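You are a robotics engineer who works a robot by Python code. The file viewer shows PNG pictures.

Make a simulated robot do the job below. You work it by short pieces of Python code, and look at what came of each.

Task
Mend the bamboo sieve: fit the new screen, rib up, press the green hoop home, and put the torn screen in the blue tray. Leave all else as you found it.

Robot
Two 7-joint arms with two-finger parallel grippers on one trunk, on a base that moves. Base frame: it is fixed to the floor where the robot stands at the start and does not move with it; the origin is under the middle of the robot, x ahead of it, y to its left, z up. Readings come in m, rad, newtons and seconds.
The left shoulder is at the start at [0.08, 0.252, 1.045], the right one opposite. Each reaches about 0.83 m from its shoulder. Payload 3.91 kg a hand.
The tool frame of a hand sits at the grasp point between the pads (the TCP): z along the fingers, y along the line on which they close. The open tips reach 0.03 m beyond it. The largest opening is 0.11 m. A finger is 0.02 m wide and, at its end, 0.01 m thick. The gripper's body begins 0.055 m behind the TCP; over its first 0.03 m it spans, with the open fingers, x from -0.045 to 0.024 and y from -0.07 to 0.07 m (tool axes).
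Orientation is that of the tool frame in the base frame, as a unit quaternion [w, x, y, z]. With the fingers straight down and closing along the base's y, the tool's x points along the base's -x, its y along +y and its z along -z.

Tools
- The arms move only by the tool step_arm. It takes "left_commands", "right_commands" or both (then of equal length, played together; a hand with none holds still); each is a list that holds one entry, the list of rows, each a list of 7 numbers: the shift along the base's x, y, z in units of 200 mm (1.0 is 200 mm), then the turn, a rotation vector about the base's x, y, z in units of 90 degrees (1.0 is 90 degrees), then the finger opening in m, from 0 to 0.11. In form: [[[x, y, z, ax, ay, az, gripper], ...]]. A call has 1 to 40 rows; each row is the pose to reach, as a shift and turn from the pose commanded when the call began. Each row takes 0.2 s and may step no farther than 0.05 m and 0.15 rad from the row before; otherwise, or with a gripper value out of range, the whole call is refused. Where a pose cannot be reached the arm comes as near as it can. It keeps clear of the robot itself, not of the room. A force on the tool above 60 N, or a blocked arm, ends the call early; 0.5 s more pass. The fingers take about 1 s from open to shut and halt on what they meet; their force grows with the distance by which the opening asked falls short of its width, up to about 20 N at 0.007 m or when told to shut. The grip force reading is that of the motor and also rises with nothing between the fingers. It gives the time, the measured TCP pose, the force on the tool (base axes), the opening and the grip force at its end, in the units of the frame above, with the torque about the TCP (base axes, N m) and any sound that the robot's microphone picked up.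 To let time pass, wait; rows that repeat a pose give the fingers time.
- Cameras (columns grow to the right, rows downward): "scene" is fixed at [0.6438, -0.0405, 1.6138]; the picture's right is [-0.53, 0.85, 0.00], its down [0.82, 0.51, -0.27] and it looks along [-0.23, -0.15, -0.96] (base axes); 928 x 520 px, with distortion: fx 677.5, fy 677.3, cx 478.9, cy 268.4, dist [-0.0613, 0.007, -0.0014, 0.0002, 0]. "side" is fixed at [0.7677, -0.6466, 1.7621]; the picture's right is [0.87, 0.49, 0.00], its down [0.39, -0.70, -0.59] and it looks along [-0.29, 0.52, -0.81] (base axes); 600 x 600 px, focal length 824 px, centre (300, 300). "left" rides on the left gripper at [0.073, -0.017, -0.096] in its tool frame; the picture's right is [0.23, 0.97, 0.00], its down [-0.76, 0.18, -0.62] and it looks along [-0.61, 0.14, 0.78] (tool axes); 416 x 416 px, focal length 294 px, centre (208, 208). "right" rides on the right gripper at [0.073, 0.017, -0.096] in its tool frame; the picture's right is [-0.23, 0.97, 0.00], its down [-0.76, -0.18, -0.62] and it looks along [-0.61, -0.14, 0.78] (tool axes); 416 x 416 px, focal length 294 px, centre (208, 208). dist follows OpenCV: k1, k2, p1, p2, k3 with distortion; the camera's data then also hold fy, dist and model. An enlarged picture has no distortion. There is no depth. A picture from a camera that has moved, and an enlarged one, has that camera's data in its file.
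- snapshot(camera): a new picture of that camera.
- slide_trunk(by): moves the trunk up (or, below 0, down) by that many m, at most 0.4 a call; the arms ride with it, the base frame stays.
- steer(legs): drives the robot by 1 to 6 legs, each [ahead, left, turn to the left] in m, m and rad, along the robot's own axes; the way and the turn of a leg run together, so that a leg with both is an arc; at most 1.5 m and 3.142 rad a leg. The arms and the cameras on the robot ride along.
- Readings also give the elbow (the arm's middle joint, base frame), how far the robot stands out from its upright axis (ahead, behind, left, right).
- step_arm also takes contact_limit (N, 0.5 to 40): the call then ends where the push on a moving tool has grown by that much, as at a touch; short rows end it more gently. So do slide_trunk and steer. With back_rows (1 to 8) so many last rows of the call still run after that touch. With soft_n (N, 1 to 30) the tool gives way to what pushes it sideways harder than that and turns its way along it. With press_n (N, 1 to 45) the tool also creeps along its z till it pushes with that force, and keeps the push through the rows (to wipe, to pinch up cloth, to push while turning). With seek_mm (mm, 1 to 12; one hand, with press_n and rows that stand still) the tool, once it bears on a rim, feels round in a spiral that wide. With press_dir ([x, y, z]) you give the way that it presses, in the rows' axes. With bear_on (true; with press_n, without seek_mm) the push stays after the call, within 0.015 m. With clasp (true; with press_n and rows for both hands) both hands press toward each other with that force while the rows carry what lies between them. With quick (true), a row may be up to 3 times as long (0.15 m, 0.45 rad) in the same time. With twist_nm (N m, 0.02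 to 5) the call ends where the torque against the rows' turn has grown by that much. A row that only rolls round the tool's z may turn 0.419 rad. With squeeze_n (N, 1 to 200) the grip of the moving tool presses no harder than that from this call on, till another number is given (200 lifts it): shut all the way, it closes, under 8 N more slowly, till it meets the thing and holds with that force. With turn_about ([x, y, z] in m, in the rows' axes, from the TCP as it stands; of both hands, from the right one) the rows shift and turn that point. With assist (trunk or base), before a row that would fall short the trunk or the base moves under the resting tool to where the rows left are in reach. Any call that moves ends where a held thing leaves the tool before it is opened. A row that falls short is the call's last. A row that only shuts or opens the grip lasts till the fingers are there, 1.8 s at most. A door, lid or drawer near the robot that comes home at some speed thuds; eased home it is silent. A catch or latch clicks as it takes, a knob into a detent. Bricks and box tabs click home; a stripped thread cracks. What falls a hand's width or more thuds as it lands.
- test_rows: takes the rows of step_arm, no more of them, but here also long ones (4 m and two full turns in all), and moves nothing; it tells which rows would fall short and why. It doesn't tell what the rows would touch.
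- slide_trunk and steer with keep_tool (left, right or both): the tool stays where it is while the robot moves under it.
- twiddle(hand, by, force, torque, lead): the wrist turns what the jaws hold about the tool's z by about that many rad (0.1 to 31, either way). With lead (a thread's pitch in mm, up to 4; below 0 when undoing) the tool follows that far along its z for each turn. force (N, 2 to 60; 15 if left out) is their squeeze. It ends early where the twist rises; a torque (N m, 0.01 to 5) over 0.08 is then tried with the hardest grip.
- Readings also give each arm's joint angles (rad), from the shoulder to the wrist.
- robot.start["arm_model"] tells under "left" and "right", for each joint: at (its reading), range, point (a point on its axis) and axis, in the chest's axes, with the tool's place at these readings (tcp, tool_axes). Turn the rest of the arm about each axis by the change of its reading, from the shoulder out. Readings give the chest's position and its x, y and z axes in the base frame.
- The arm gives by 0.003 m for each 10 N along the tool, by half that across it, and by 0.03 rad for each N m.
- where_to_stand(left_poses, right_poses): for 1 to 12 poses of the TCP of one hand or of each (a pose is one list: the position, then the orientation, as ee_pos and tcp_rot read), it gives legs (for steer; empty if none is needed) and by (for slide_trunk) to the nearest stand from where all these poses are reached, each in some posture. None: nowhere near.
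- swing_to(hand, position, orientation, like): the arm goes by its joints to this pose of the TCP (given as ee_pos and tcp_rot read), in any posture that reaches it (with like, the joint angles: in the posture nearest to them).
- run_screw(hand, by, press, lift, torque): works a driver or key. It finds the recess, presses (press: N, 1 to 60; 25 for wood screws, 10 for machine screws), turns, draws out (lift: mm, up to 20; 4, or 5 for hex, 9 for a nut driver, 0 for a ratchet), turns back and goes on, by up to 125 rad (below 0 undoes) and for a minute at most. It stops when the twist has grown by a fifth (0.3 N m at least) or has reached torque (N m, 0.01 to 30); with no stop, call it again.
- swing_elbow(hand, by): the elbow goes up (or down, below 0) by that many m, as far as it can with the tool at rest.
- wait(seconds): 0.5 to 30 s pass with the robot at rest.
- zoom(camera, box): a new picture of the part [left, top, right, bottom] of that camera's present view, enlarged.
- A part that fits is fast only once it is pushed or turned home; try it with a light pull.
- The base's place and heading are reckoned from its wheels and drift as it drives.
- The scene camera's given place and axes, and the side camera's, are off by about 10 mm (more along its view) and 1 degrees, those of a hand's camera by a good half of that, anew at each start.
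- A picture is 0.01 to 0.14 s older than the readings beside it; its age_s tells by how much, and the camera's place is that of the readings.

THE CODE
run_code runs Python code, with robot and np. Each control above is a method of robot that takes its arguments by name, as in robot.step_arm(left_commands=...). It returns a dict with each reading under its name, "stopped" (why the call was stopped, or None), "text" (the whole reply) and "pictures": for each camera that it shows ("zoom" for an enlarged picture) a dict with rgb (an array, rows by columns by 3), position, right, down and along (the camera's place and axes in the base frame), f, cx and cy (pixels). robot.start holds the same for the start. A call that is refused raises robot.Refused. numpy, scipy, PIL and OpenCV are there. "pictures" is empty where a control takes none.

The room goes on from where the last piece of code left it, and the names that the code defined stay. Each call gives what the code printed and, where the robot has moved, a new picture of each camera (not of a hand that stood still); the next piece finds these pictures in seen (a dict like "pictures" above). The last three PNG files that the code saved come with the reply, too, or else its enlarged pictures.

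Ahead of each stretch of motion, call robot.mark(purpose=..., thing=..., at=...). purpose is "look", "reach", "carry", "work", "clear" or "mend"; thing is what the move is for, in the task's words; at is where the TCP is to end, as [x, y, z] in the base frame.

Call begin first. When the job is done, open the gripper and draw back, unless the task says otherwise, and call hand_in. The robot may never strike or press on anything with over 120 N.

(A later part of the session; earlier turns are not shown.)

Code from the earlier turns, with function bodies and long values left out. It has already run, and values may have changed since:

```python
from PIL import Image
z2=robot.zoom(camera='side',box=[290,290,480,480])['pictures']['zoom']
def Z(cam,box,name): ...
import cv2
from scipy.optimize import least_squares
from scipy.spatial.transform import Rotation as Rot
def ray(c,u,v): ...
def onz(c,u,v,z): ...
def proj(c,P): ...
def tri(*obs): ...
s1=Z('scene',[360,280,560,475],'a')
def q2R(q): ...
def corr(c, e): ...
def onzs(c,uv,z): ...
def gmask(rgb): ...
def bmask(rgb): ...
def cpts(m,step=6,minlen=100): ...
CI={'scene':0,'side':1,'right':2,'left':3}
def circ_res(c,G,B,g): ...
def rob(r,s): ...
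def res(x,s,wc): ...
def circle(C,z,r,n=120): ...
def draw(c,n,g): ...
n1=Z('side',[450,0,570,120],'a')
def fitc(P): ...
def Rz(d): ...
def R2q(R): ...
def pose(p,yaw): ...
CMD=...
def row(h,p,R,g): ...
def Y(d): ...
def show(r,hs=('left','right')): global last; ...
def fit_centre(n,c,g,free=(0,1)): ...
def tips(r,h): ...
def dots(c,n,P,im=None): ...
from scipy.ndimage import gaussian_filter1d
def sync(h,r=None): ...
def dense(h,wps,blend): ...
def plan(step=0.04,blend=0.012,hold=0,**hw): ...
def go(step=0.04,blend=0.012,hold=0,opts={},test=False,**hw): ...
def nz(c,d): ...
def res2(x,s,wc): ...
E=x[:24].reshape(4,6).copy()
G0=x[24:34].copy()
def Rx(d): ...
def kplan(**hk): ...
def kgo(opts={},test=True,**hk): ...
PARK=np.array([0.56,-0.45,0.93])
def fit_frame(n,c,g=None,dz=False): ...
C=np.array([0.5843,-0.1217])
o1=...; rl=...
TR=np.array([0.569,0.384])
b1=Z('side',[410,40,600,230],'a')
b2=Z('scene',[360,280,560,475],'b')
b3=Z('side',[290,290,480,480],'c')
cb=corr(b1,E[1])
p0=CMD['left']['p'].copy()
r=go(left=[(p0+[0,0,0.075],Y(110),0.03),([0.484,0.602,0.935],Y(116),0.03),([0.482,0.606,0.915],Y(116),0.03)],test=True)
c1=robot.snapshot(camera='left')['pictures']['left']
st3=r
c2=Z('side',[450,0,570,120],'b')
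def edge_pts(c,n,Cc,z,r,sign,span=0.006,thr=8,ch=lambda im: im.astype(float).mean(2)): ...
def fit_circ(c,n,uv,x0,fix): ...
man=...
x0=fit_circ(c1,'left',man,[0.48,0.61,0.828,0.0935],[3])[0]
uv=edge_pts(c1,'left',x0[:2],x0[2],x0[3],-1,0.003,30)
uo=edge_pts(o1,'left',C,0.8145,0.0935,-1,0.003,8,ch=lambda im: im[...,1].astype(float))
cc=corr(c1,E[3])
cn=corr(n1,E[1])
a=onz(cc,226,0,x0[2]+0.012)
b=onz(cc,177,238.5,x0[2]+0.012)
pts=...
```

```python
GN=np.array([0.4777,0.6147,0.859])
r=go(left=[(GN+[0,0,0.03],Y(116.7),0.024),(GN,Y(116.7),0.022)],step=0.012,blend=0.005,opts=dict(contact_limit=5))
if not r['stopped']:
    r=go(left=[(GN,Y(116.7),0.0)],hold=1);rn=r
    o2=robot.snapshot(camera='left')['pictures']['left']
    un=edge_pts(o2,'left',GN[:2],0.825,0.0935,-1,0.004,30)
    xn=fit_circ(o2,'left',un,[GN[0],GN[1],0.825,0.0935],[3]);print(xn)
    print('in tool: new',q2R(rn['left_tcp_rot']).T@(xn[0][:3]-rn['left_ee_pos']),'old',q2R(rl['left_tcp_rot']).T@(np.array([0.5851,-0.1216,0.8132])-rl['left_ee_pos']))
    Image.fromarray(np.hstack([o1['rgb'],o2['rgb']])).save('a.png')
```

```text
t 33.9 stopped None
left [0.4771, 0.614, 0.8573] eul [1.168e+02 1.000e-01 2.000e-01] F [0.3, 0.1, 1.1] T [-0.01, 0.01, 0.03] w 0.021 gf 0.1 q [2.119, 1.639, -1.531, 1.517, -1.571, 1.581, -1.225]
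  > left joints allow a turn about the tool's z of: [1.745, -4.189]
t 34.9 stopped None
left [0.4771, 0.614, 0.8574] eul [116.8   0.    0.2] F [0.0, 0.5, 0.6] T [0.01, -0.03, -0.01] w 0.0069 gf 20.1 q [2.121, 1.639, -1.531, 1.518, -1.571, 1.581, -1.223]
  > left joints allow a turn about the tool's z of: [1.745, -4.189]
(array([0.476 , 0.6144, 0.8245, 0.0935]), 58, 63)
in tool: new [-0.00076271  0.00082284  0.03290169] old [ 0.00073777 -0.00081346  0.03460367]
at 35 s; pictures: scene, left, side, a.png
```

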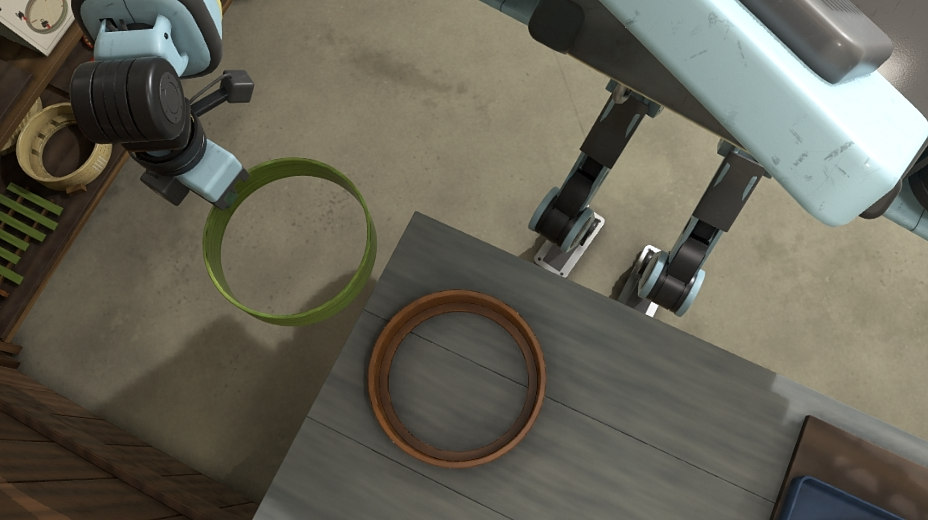

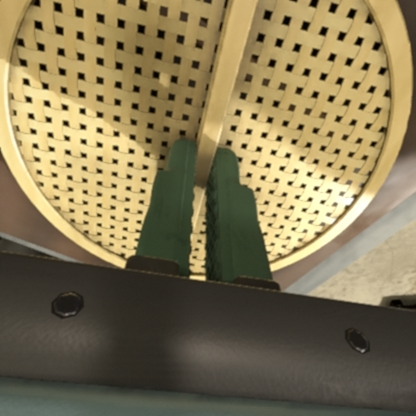

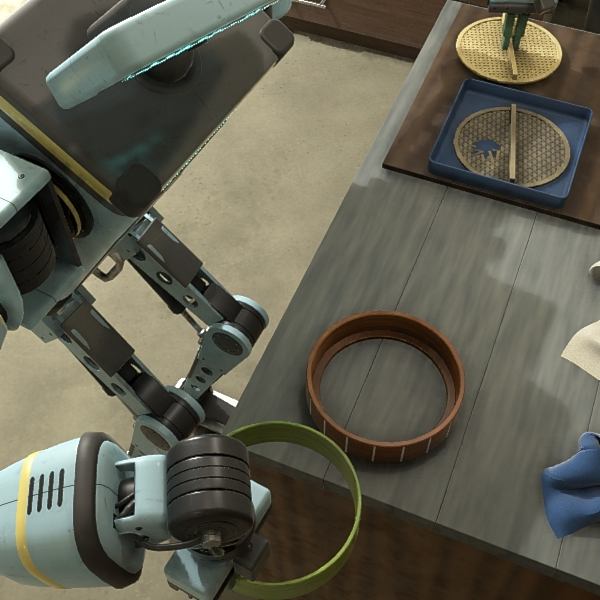

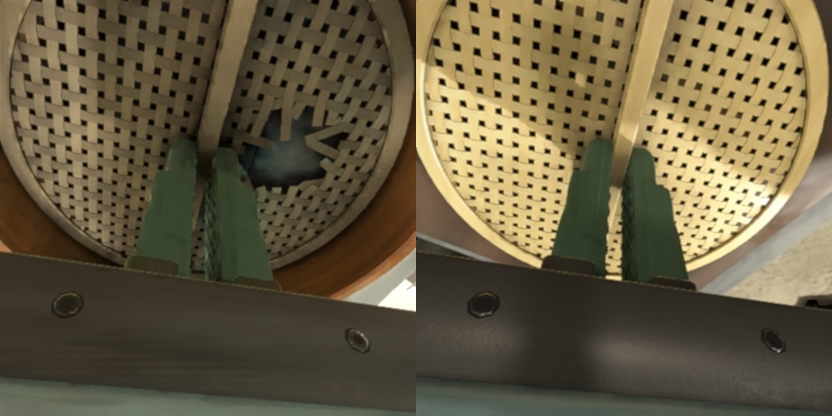

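```python
robot.mark(purpose='carry',thing='new screen',at=[C[0],C[1],0.846])
PN=np.array([C[0]+0.0006,C[1]-0.0003,0.893])
r=go(left=[(GN+[0,0,0.07],Y(116.7),0.0),([PN[0],PN[1],0.925],Y(98.4),0.0),(PN,Y(98.4),0.0)],step=0.045,test=True)
d1=Z('scene',[360,280,560,475],'a');d2=Z('side',[290,290,480,480],'b');Z('side',[410,0,600,190],'c')
zz=r['left_ee_pos'][2]-0.032
gch=lambda im: im[...,1].astype(float)
for n,c in (('scene',d1),('side',d2)):
    u=edge_pts(c,n,C,zz,0.0935,-1,0.004,25,ch=gch)
    print(n,fit_circ(c,n,u,[C[0],C[1],zz-0.002,0.0935],[2]))
```

```text
t 39.5 stopped None
left [0.5844, -0.1226, 0.8931] eul [98.4  0.  -0. ] F [0.7, -0.3, 0.4] T [0.01, 0.03, -0.02] w 0.0069 gf 20.3 q [2.213, -0.028, -1.536, 1.361, -1.518, 1.616, -0.035]
  > left joints allow a turn about the tool's z of: [2.967, -2.967]
a (518, 928, 3) 1783.3 514.1 -30.7
b (600, 600, 3) 2602.9 31.6 31.6
c (600, 600, 3) 2602.9 -347.4 947.4
scene (array([ 0.5847, -0.1221,  0.8591,  0.0934]), 105, 122)
side (array([ 0.5845, -0.1229,  0.8591,  0.0938]), 95, 132)
at 40 s; pictures: scene, left, side, a.png, b.png, c.png
```

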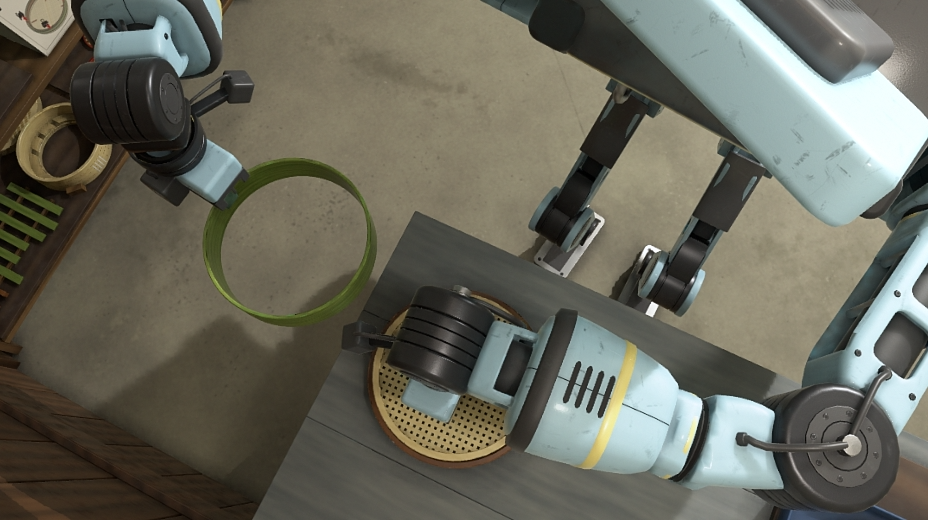

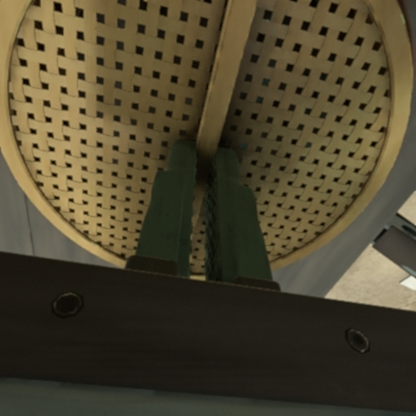

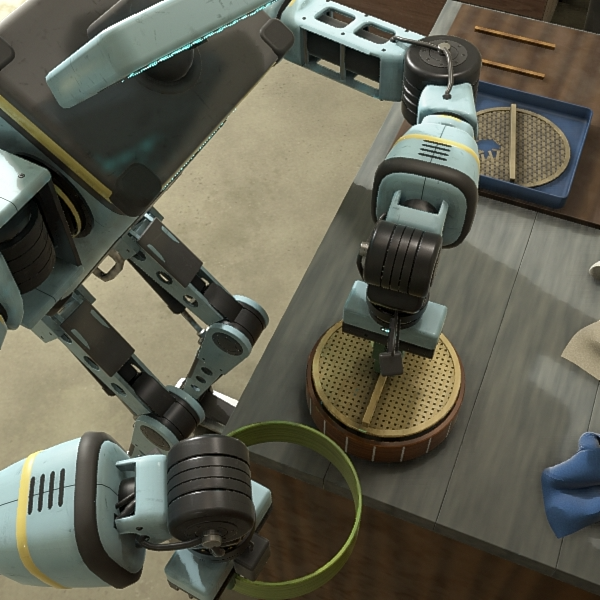

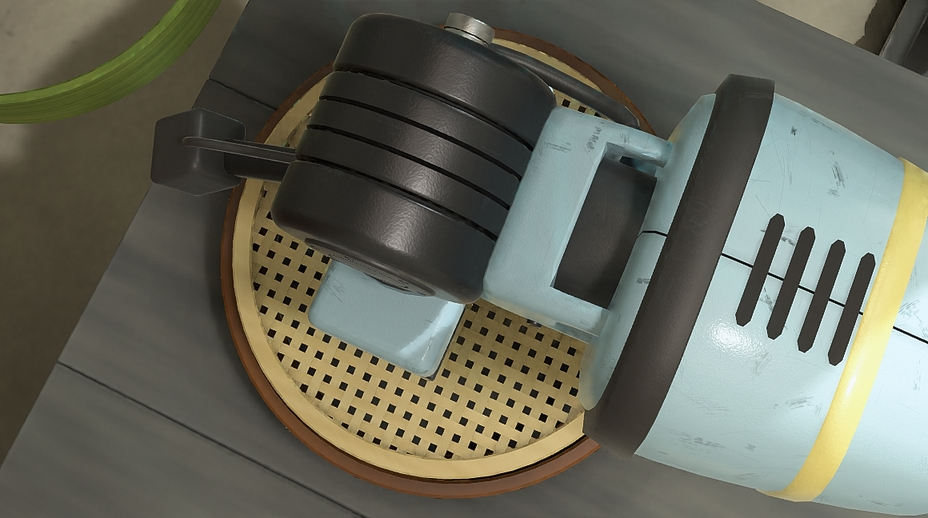

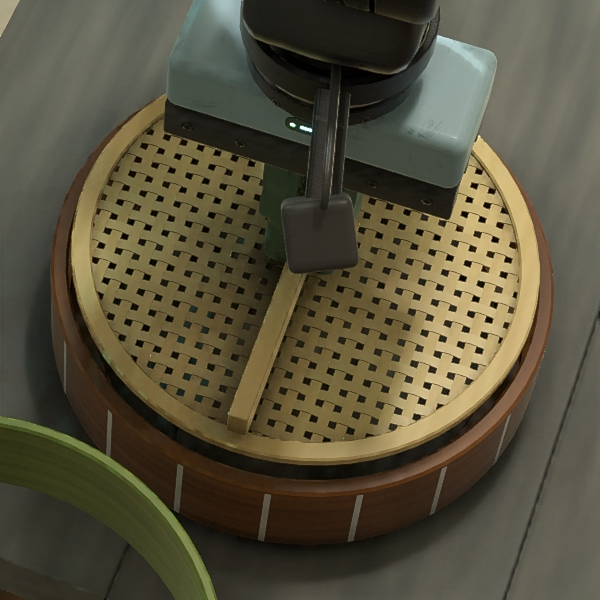

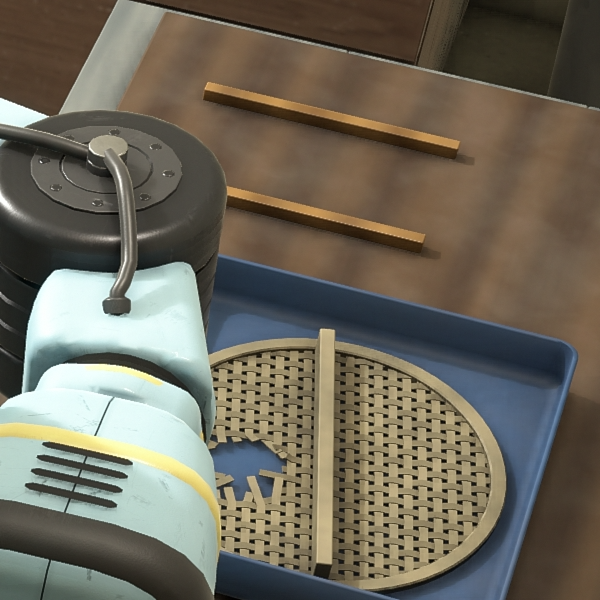

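```python
P2=PN+[-0.0002,0.0006,0]
r=go(left=[([P2[0],P2[1],0.886],Y(98.4),0.0),([P2[0],P2[1],0.84],Y(98.4),0.0)],step=0.005,blend=0.002,opts=dict(contact_limit=3))
d1=Z('scene',[360,280,560,475],'a');d2=Z('side',[290,290,480,480],'b')
```

```text
t 42.5 stopped stopped in row 13 (left hand): the force on the tool changed by as much as was asked; the commanded pose now lies on the row's line, as far along as the tool got
left [0.5845, -0.1226, 0.8454] eul [98.3 -0.1  0.1] F [0.4, -0.7, 0.5] T [0.07, 0.02, -0.03] w 0.0069 gf 20.1 q [2.143, -0.021, -1.588, 1.375, -1.576, 1.553, -0.028]
  > left joints allow a turn about the tool's z of: [2.967, -2.967]
  > stopped in row 13 (left hand): the force on the tool changed by as much as was asked; the commanded pose now lies on the row's line, as far along as the tool got
a (518, 928, 3) 1783.3 514.1 -30.7
b (600, 600, 3) 2602.9 31.6 31.6
at 43 s; pictures: scene, left, side, a.png, b.png
```

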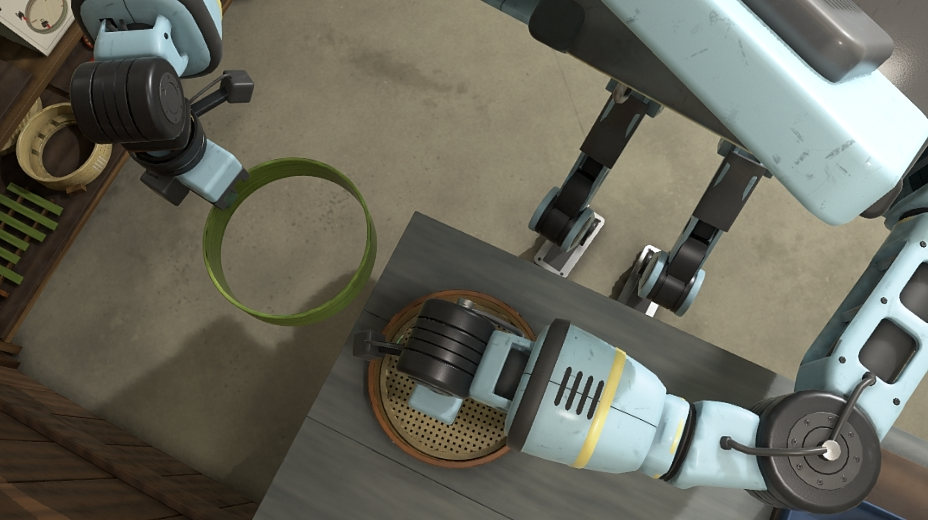

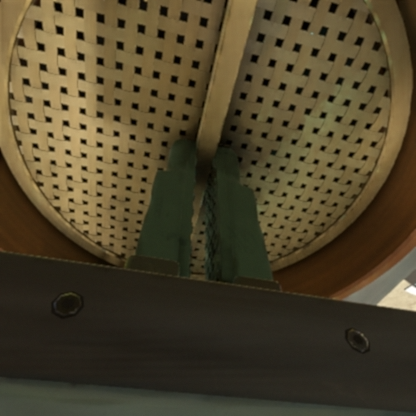

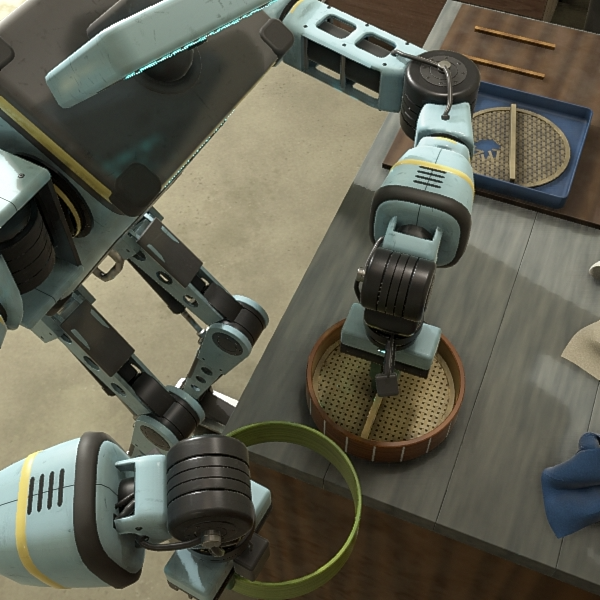

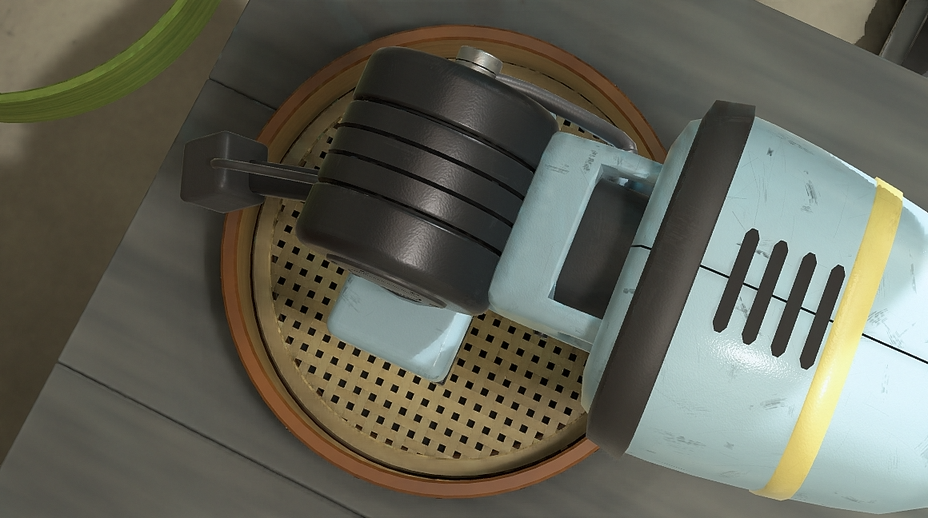

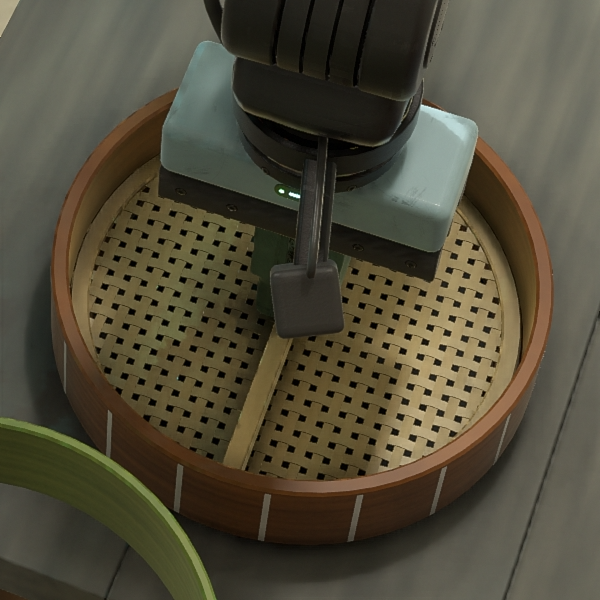

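```python
def hoop_res(c,G,x):
    # x: top centre xyz, tilt about x, tilt about y
    R=Rot.from_rotvec([x[3],x[4],0]).as_matrix()
    d=dict(c);d['position']=R.T@(c['position']-x[:3])
    for k in ('right','down','along'): d[k]=R.T@c[k]
    rr=lambda z,r: np.linalg.norm(onzs(d,G,z)[:,:2],axis=1)-r
    H=G0[4]-G0[5];ro,ri=G0[8],G0[9]
    a=np.minimum(rr(-0.0005,ro),rr(-H+0.002,ro));b=np.maximum(rr(-0.0005,ri),rr(-H,ri))
    return np.where(abs(a)<abs(b),a,b)
def fit_hoop(vs,x0):
    D=[(corr(c,E[CI[n]]),cpts(gmask(c['rgb']),3)) for n,c in vs];x=np.array(x0,float)
    for s in (0.004,0.0015,0.0005): x=least_squares(lambda x:np.concatenate([rob(hoop_res(c,G,x),s) for c,G in D]),x,x_scale=0.01).x
    return x[:3].round(4),np.degrees(x[3:]).round(2)
p0=CMD['left']['p'].copy()
robot.mark(purpose='clear',thing='new screen',at=p0.tolist())
r=go(left=[(p0,CMD['left']['R'],0.024)])
C=np.array([0.5842,-0.1219])
PL=np.array([C[0],C[1]+0.091,0.888])
GR2=np.array([C[0]-0.0003,C[1]-0.0915,0.876])
robot.mark(purpose='carry',thing='green hoop',at=GR2.tolist())
r=kgo(left=[(4,[p0[0],p0[1]+0.003,0.915],Y(98),0.024),(10,[PL[0],PL[1],0.965],Y(90),0.024)],
      right=[(4,PARK+[0,0.002,0],Y(0),0.0),(14,GR2+[0,0,0.046],Y(0),0.0)])
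e1=Z('scene',[350,270,560,475],'a');e2=Z('side',[290,280,480,470],'b');e3=robot.snapshot(camera='right')['pictures']['right'];e4=robot.snapshot(camera='left')['pictures']['left']
print(fit_hoop([('scene',e1),('side',e2)],[C[0],C[1],0.904,0,0]))
print(fit_hoop([('scene',e1),('side',e2),('right',e3),('left',e4)],[C[0],C[1],0.904,0,0]))
```

```text
t 43.1 stopped None
left [0.5845, -0.1226, 0.8453] eul [98.3 -0.1  0.1] F [0.0, -0.3, 0.6] T [-0.02, -0.01, 0.0] w 0.024 gf 0.1 q [2.143, -0.021, -1.588, 1.375, -1.576, 1.553, -0.028]
  > left joints allow a turn about the tool's z of: [2.967, -2.967]
left max step 0.0236 0.033
right max step 0.0348 0.0
t 46.3 stopped None
left [0.5832, -0.0304, 0.966] eul [90.2  0.2 -0.1] F [-0.5, 0.6, -0.6] T [0.0, -0.03, 0.0] w 0.024 gf 0.1 q [2.297, 0.23, -1.428, 1.58, -1.421, 1.745, -0.195]
right [0.5836, -0.2137, 0.9242] eul [ 0.  -0.1  0.1] F [0.9, 0.6, -0.7] T [-0.05, 0.03, 0.0] w 0.0037 gf 19.9 q [2.175, 0.698, -1.395, 1.876, 1.648, -1.749, 1.185]
  > left joints allow a turn about the tool's z of: [2.793, -3.491]
  > right joints allow a turn about the tool's z of: [1.745, -4.189]
a (518, 928, 3) 1695.8 524.4 -4.0
b (600, 600, 3) 2602.9 31.6 63.2
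(array([ 0.5835, -0.1232,  0.9026]), array([-0.64, -1.19]))
(array([ 0.5841, -0.1226,  0.9035]), array([-0.69,  0.68]))
at 46 s; pictures: scene, right, left, side, a.png, b.png
```

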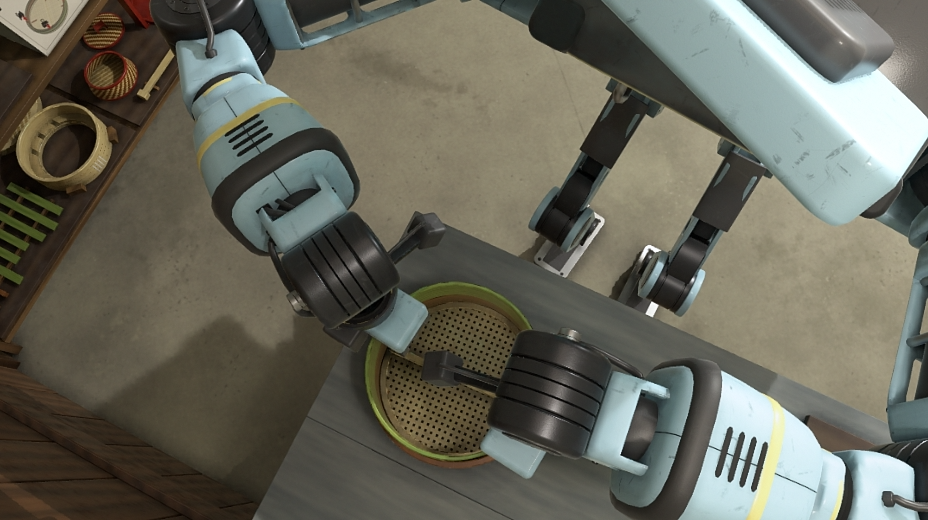

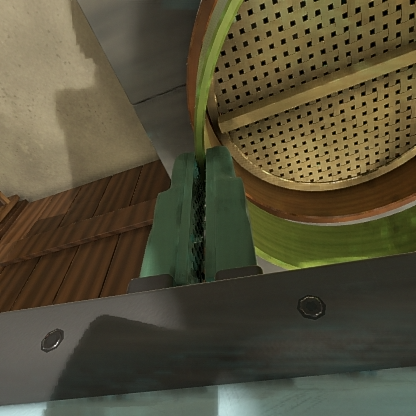

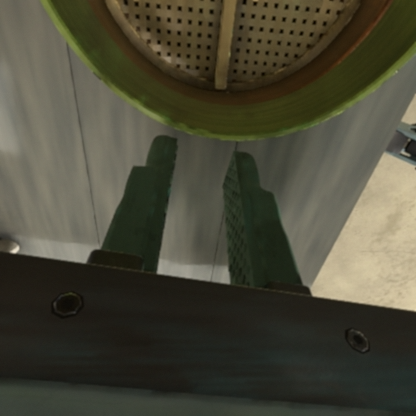

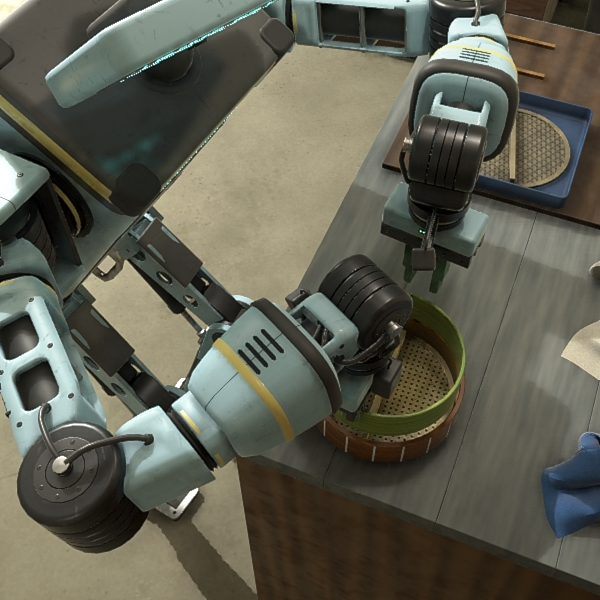

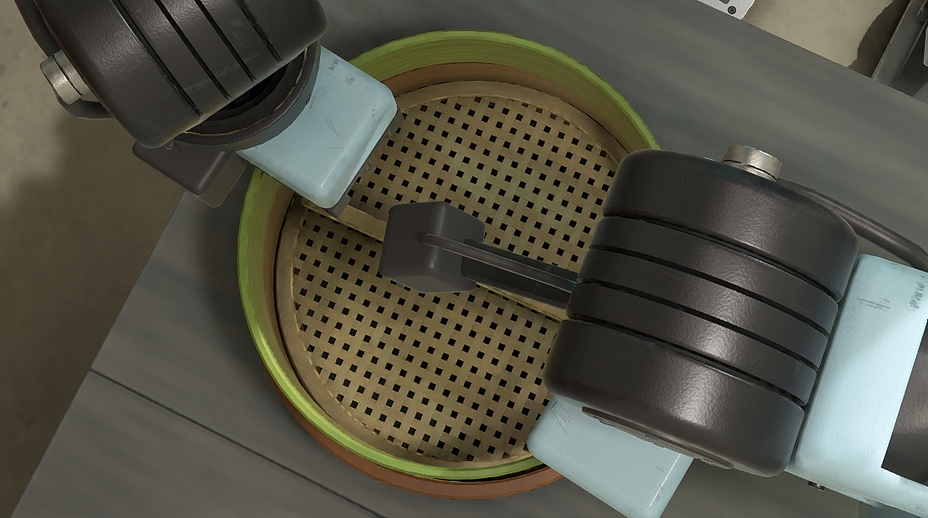

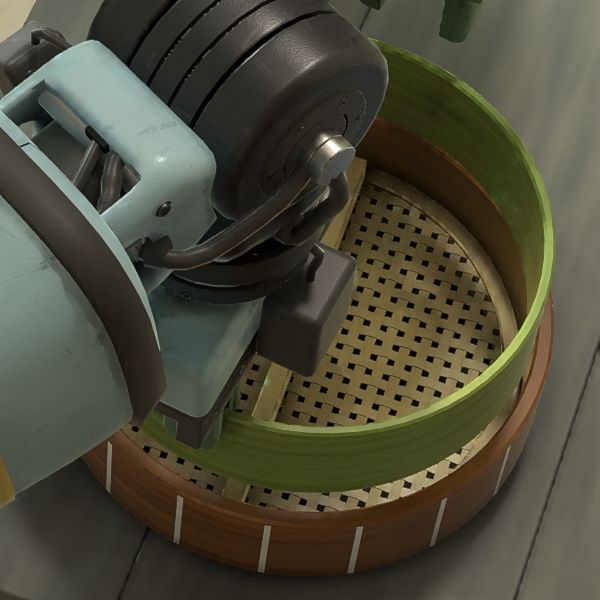

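```python
GR2=GR2+[0.0003,0.0007,0];RR=Rx(0.6)@Y(0)
r=go(right=[(GR2+[0,0,0.038],RR,0.0),(GR2+[0,0,-0.002],RR,0.0)],left=[([PL[0]+0.0005,PL[1],0.902],Y(90),0.02)],step=0.006,blend=0.002,opts=dict(contact_limit=4),test=True)
e1=Z('scene',[350,270,560,475],'a');e2=Z('side',[290,290,480,480],'b');e3=robot.snapshot(camera='right')['pictures']['right'];e4=robot.snapshot(camera='left')['pictures']['left']
print(fit_hoop([('scene',e1),('side',e2),('right',e3),('left',e4)],[C[0],C[1],r['right_ee_pos'][2]-0.02,0,0]))
```

```text
t 50.0 stopped stopped in row 13 (right hand): the force on the tool changed by as much as was asked; the commanded pose now lies on the row's line, as far along as the tool got
right [0.5831, -0.2137, 0.8784] eul [ 0.1 -0.1  0.9] F [-1.1, 0.6, 1.0] T [0.01, 0.03, -0.01] w 0.0037 gf 19.8 q [2.086, 0.714, -1.422, 1.897, 1.562, -1.674, 1.178]
left [0.5841, -0.0308, 0.9034] eul [90.2  0.2 -0.1] F [0.3, 0.6, 0.0] T [0.0, 0.02, 0.0] w 0.0208 gf 0.0 q [2.199, 0.246, -1.491, 1.627, -1.515, 1.662, -0.183]
  > left joints allow a turn about the tool's z of: [2.793, -3.142]
  > right joints allow a turn about the tool's z of: [1.745, -4.189]
  > stopped in row 13 (right hand): the force on the tool changed by as much as was asked; the commanded pose now lies on the row's line, as far along as the tool got
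a (518, 928, 3) 1695.8 524.4 -4.0
b (600, 600, 3) 2602.9 31.6 31.6
(array([ 0.5845, -0.1224,  0.8605]), array([1.29, 0.93]))
at 50 s; pictures: scene, right, left, side, a.png, b.png
```

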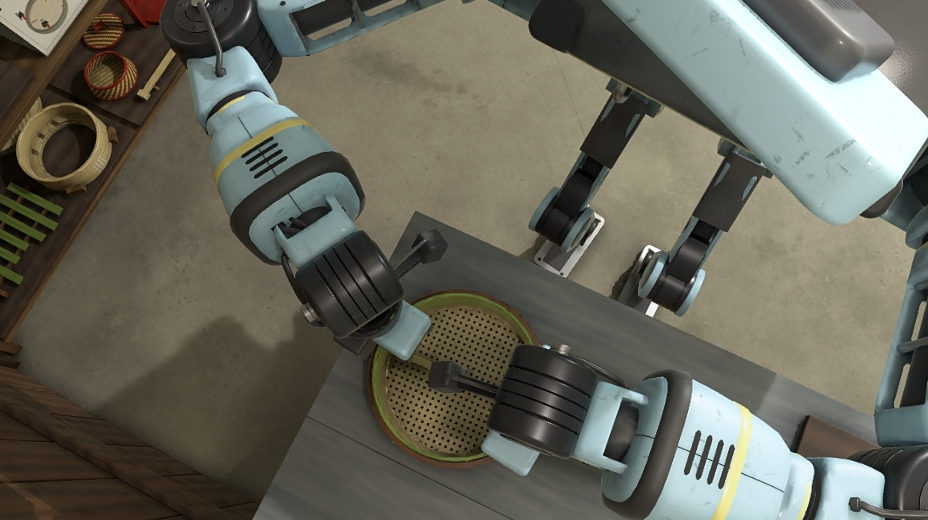

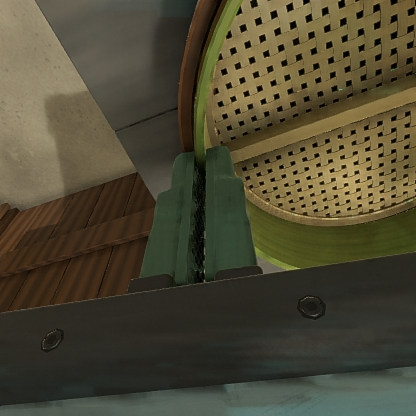

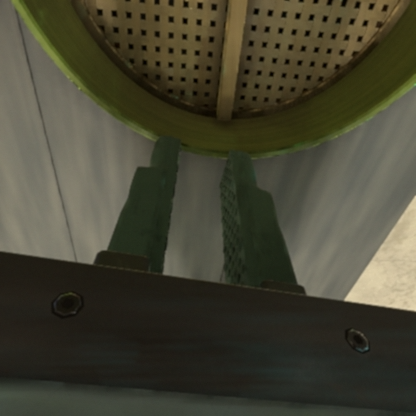

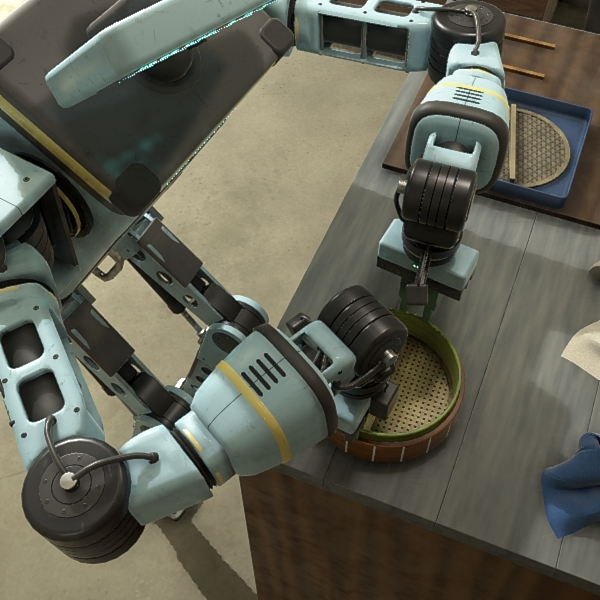

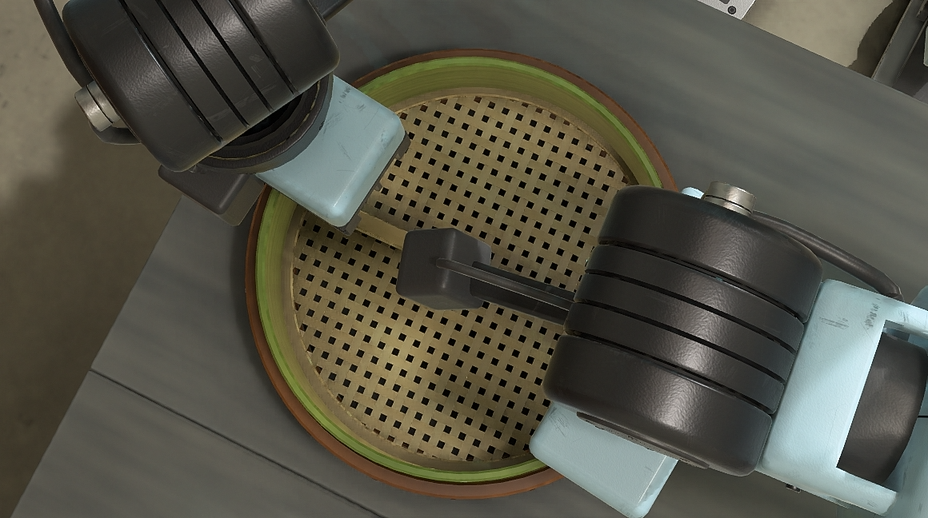

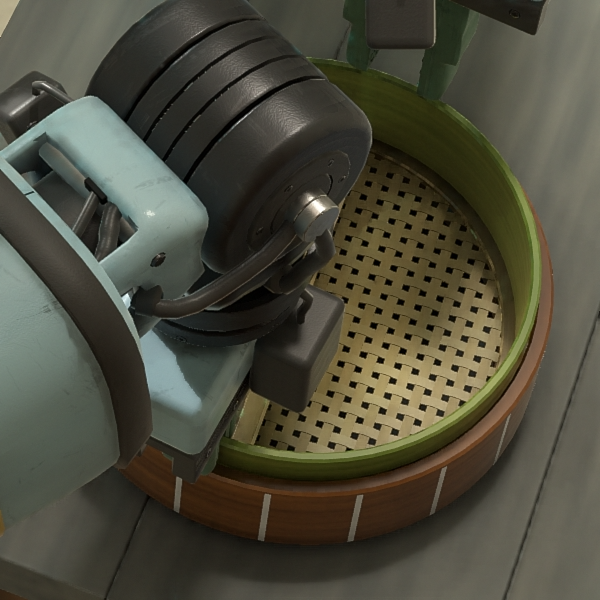

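```python
robot.mark(purpose='work',thing='green hoop',at=PL.tolist())
pl0=CMD['left']['p'].copy()
r=go(left=[([pl0[0],pl0[1],0.8915],CMD['left']['R'],0.02)],step=0.005,opts=dict(contact_limit=6))
try:
    r=robot.step_arm(left_commands=[[[0,0,0,0,0,0,0.02]]*6],right_commands=[[[0,0,0,-0.0015*i,0,0,0.0] for i in (1,2,3,4,5,5)]],press_n=18)
    show(r);sync('left');sync('right')
except robot.Refused as ex: print('refused',ex)
e1=Z('scene',[350,270,560,475],'a');e2=Z('side',[290,290,480,480],'b');e3=robot.snapshot(camera='right')['pictures']['right'];e4=robot.snapshot(camera='left')['pictures']['left']
print(fit_hoop([('scene',e1),('side',e2),('right',e3),('left',e4)],[C[0],C[1],0.859,0,0]))
```

```text
t 51.1 stopped None
left [0.5836, -0.0297, 0.8917] eul [90.2  0.2  0.1] F [-0.6, -0.8, -0.2] T [0.01, 0.01, 0.01] w 0.0208 gf 0.0 q [2.182, 0.25, -1.503, 1.634, -1.532, 1.646, -0.182]
  > left joints allow a turn about the tool's z of: [2.793, -3.142]
t 52.6 stopped None
left [0.5834, -0.0294, 0.8887] eul [90.2  0.  -0. ] F [-0.1, 4.1, 19.6] T [0.12, 0.08, -0.02] w 0.0208 gf 0.0 q [2.176, 0.248, -1.506, 1.63, -1.541, 1.642, -0.183]
right [0.5852, -0.2126, 0.8777] eul [ 0.1 -0.1  0.1] F [0.5, -3.1, 15.5] T [-0.06, 0.02, 0.05] w 0.0037 gf 20.2 q [2.084, 0.705, -1.426, 1.89, 1.555, -1.681, 1.178]
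  > left joints allow a turn about the tool's z of: [2.793, -3.142]
  > right joints allow a turn about the tool's z of: [1.745, -4.189]
  > heard: snap
a (518, 928, 3) 1695.8 524.4 -4.0
b (600, 600, 3) 2602.9 31.6 31.6
(array([ 0.5843, -0.1228,  0.8576]), array([ 1.85, -0.1 ]))
at 53 s; pictures: scene, left, side, a.png, b.png
```

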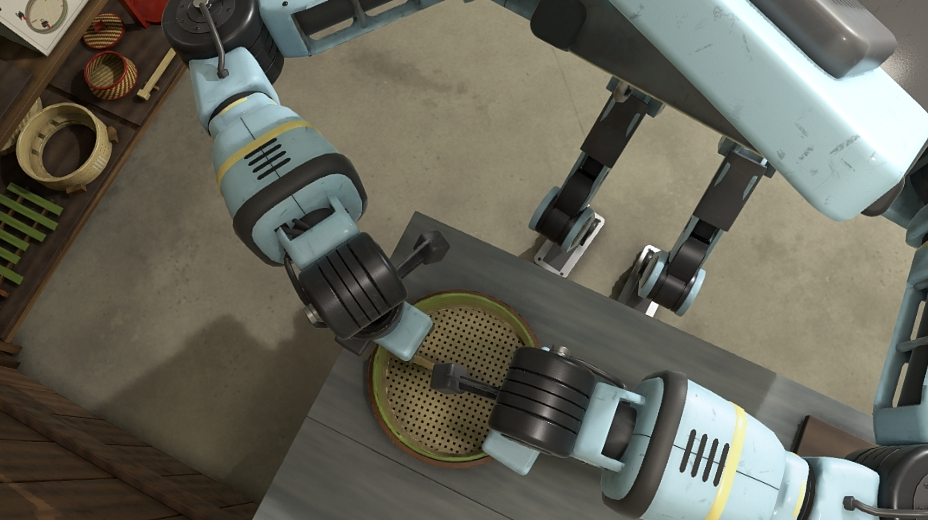

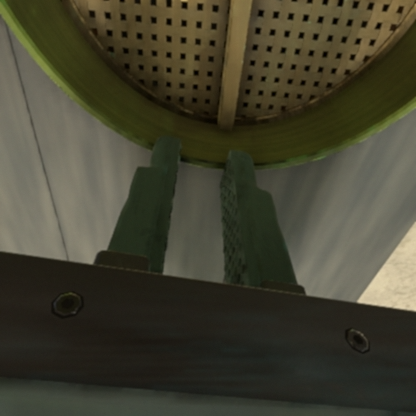

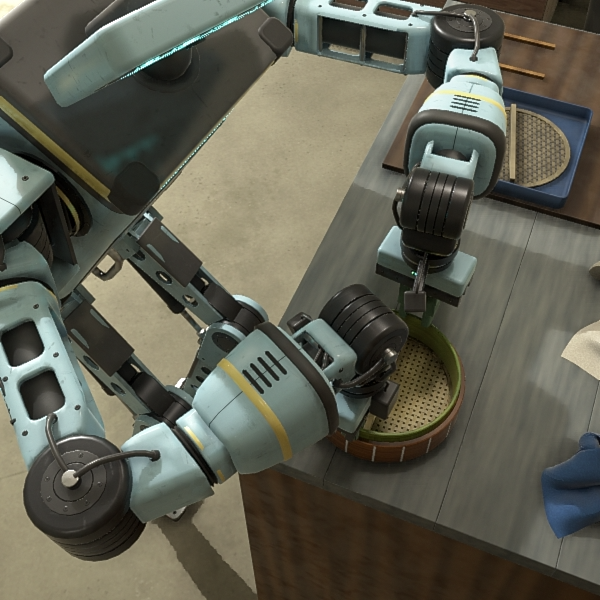

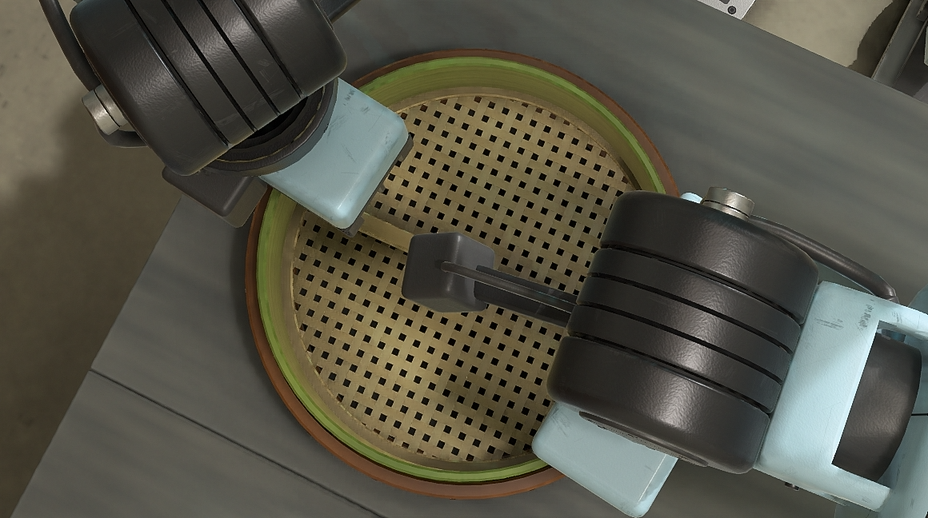

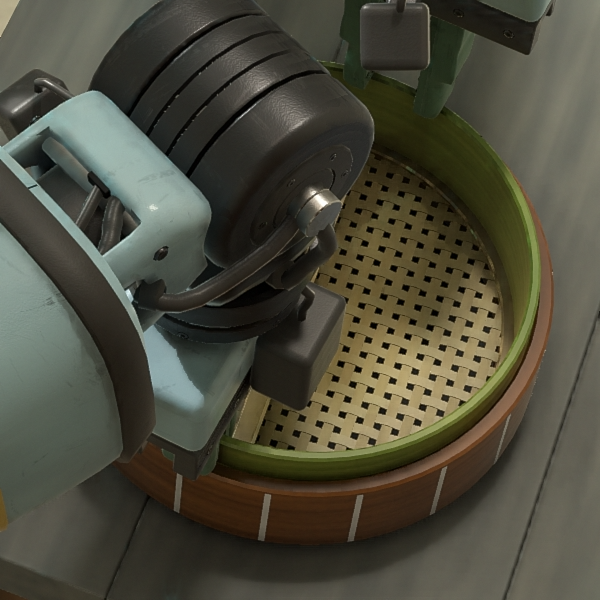

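```python
LH=np.array([0.52,0.12,0.99])
robot.mark(purpose='clear',thing='green hoop',at=LH.tolist())
pl0=CMD['left']['p'].copy()
r=go(left=[(pl0+[0,0.005,0.05],Y(90),0.04),(LH,Y(90),0.11)],test=True)
show(r,('right',));sync('right')
Fz=r['right_ft_force'][2]
pr0=CMD['right']['p'].copy();RR=CMD['right']['R']
up=0.006+max(Fz,0)*0.00035
q0=Z('side',[300,370,420,490],'t1')
robot.mark(purpose='work',thing='green hoop',at=(pr0+[0,0,0.006]).tolist())
r=go(right=[(pr0+[0,0,up],RR,0.0)],step=0.003,hold=2,opts=dict(contact_limit=6+max(Fz,0)))
q1=Z('side',[300,370,420,490],'t2')
Image.fromarray(np.hstack([q0['rgb'],q1['rgb']])).save('a.png')
```

```text
t 55.2 stopped None
left [0.5197, 0.1179, 0.982] eul [89.8  0.2 -0.2] F [0.2, -0.2, 0.2] T [0.0, -0.04, 0.02] w 0.1101 gf 0.0 q [2.358, 0.712, -1.412, 2.044, -1.29, 1.756, -0.206]
  > left joints allow a turn about the tool's z of: [2.793, -3.316]
t 55.2 stopped None
right [0.5846, -0.213, 0.8755] eul [ 0.1 -0.2  0.1] F [-1.4, -2.4, 15.8] T [-0.06, 0.08, 0.04] w 0.0037 gf 20.2 q [2.091, 0.707, -1.435, 1.894, 1.557, -1.674, 1.182]
  > left joints allow a turn about the tool's z of: [2.793, -3.316]
t1 (600, 600, 3) 4121.2 0.0 -350.0
t 57.0 stopped None
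right [0.5834, -0.2132, 0.8796] eul [-0.  -0.1 -0.1] F [0.1, 1.0, -1.7] T [-0.12, 0.0, 0.04] w 0.0037 gf 20.0 q [2.096, 0.705, -1.429, 1.895, 1.564, -1.686, 1.185]
  > right joints allow a turn about the tool's z of: [1.745, -4.189]
t2 (600, 600, 3) 4121.2 0.0 -350.0
at 57 s; pictures: scene, left, side, t1.png, t2.png, a.png
```

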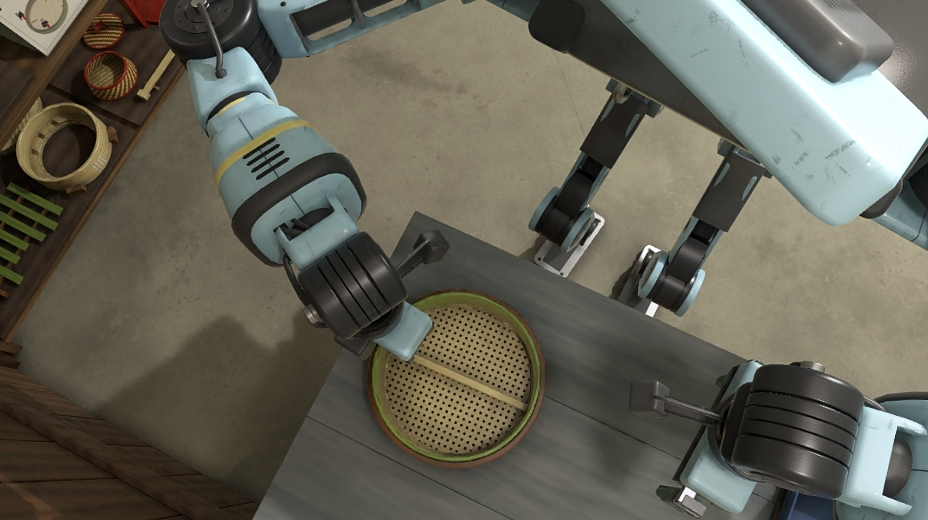

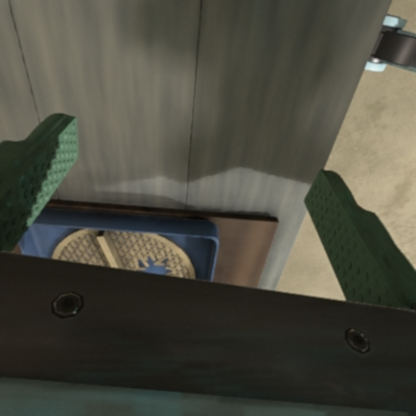

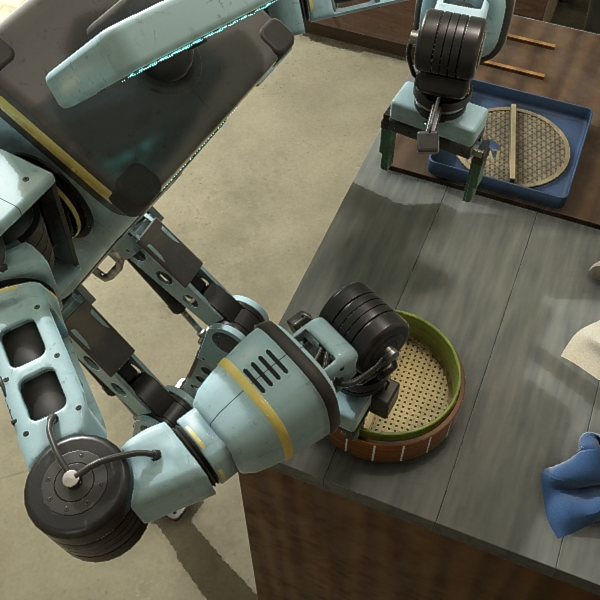

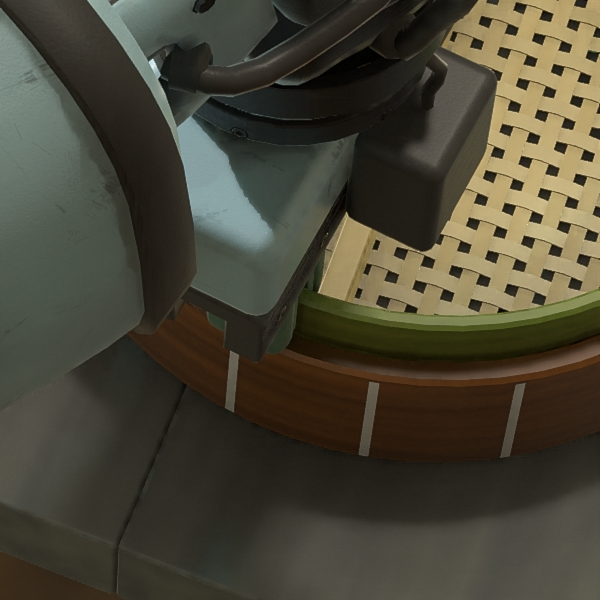

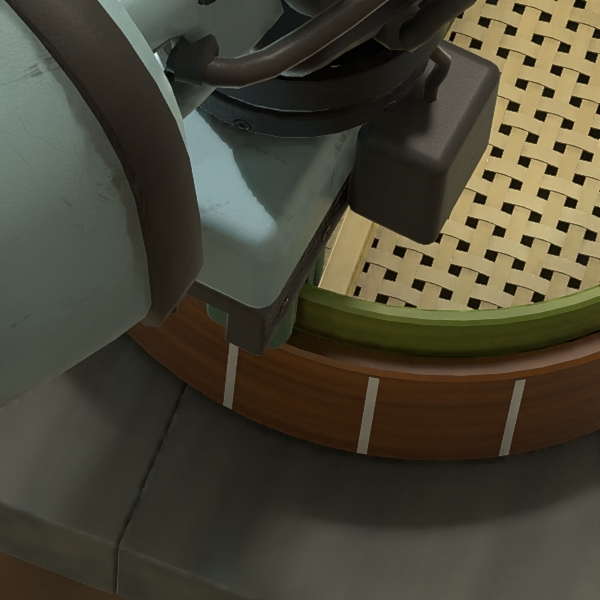

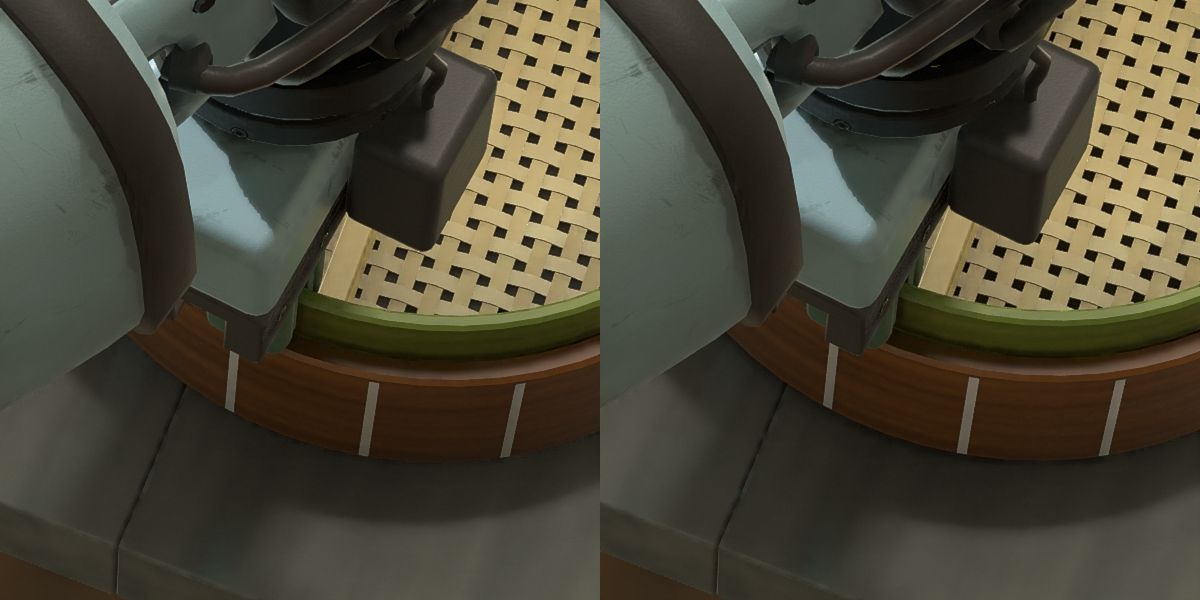

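```python
sync('right');pr0=CMD['right']['p'].copy();RR=CMD['right']['R']
robot.mark(purpose='work',thing='green hoop',at=(pr0-[0,0,0.0035]).tolist())
r=go(right=[(pr0-[0,0,0.0035],RR,0.0)],step=0.002)
RH=np.array([0.45,-0.33,0.98])
robot.mark(purpose='clear',thing='green hoop',at=RH.tolist())
p=CMD['right']['p'].copy()
r=go(right=[(p,RR,0.028)])
r=go(right=[(p+[0,0,0.06],RR,0.035),(RH,Y(0),0.11)],test=True)
e1=Z('scene',[360,280,560,475],'a');e2=Z('side',[290,290,480,480],'t1');Z('side',[400,0,600,220],'c')
Image.fromarray(np.hstack([z2['rgb'],e2['rgb']])).save('b.png');Image.fromarray(e1['rgb']).save('a.png')
print('now',fit_hoop([('scene',e1),('side',e2)],[C[0],C[1],0.859,0,0]),'start',fit_hoop([('scene',s1),('side',z2)],[C[0],C[1],0.859,0,0]))
print(fit_frame('scene',e1))
```

```text
t 57.7 stopped None
right [0.584, -0.2138, 0.8764] eul [ 0.1 -0.1  0.1] F [0.1, -0.5, -1.0] T [-0.03, 0.0, 0.03] w 0.0037 gf 19.9 q [2.091, 0.709, -1.431, 1.895, 1.559, -1.677, 1.182]
  > right joints allow a turn about the tool's z of: [1.745, -4.189]
t 58.5 stopped None
right [0.5838, -0.213, 0.8766] eul [ 0.1 -0.1  0.1] F [-0.2, 0.1, 0.5] T [-0.02, 0.02, 0.02] w 0.0277 gf 0.0 q [2.089, 0.707, -1.431, 1.897, 1.559, -1.677, 1.185]
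  > right joints allow a turn about the tool's z of: [1.745, -4.189]
t 60.5 stopped None
right [0.4507, -0.33, 0.9812] eul [ 0.1  0.1 -0. ] F [-0.2, 0.5, 0.3] T [0.03, 0.01, 0.0] w 0.1099 gf 0.1 q [2.258, 1.189, -1.216, 2.321, 1.923, -1.869, 1.192]
  > right joints allow a turn about the tool's z of: [1.745, -4.189]
a (518, 928, 3) 1783.3 514.1 -30.7
t1 (600, 600, 3) 2602.9 31.6 31.6
c (600, 600, 3) 2247.9 -218.2 818.2
now (array([ 0.5844, -0.123 ,  0.8572]), array([1.16, 0.46])) start (array([ 0.5835, -0.1195,  0.8581]), array([0.03, 0.29]))
[ 0.5844 -0.1224]
at 61 s; pictures: scene, right, side, c.png, b.png, a.png
```

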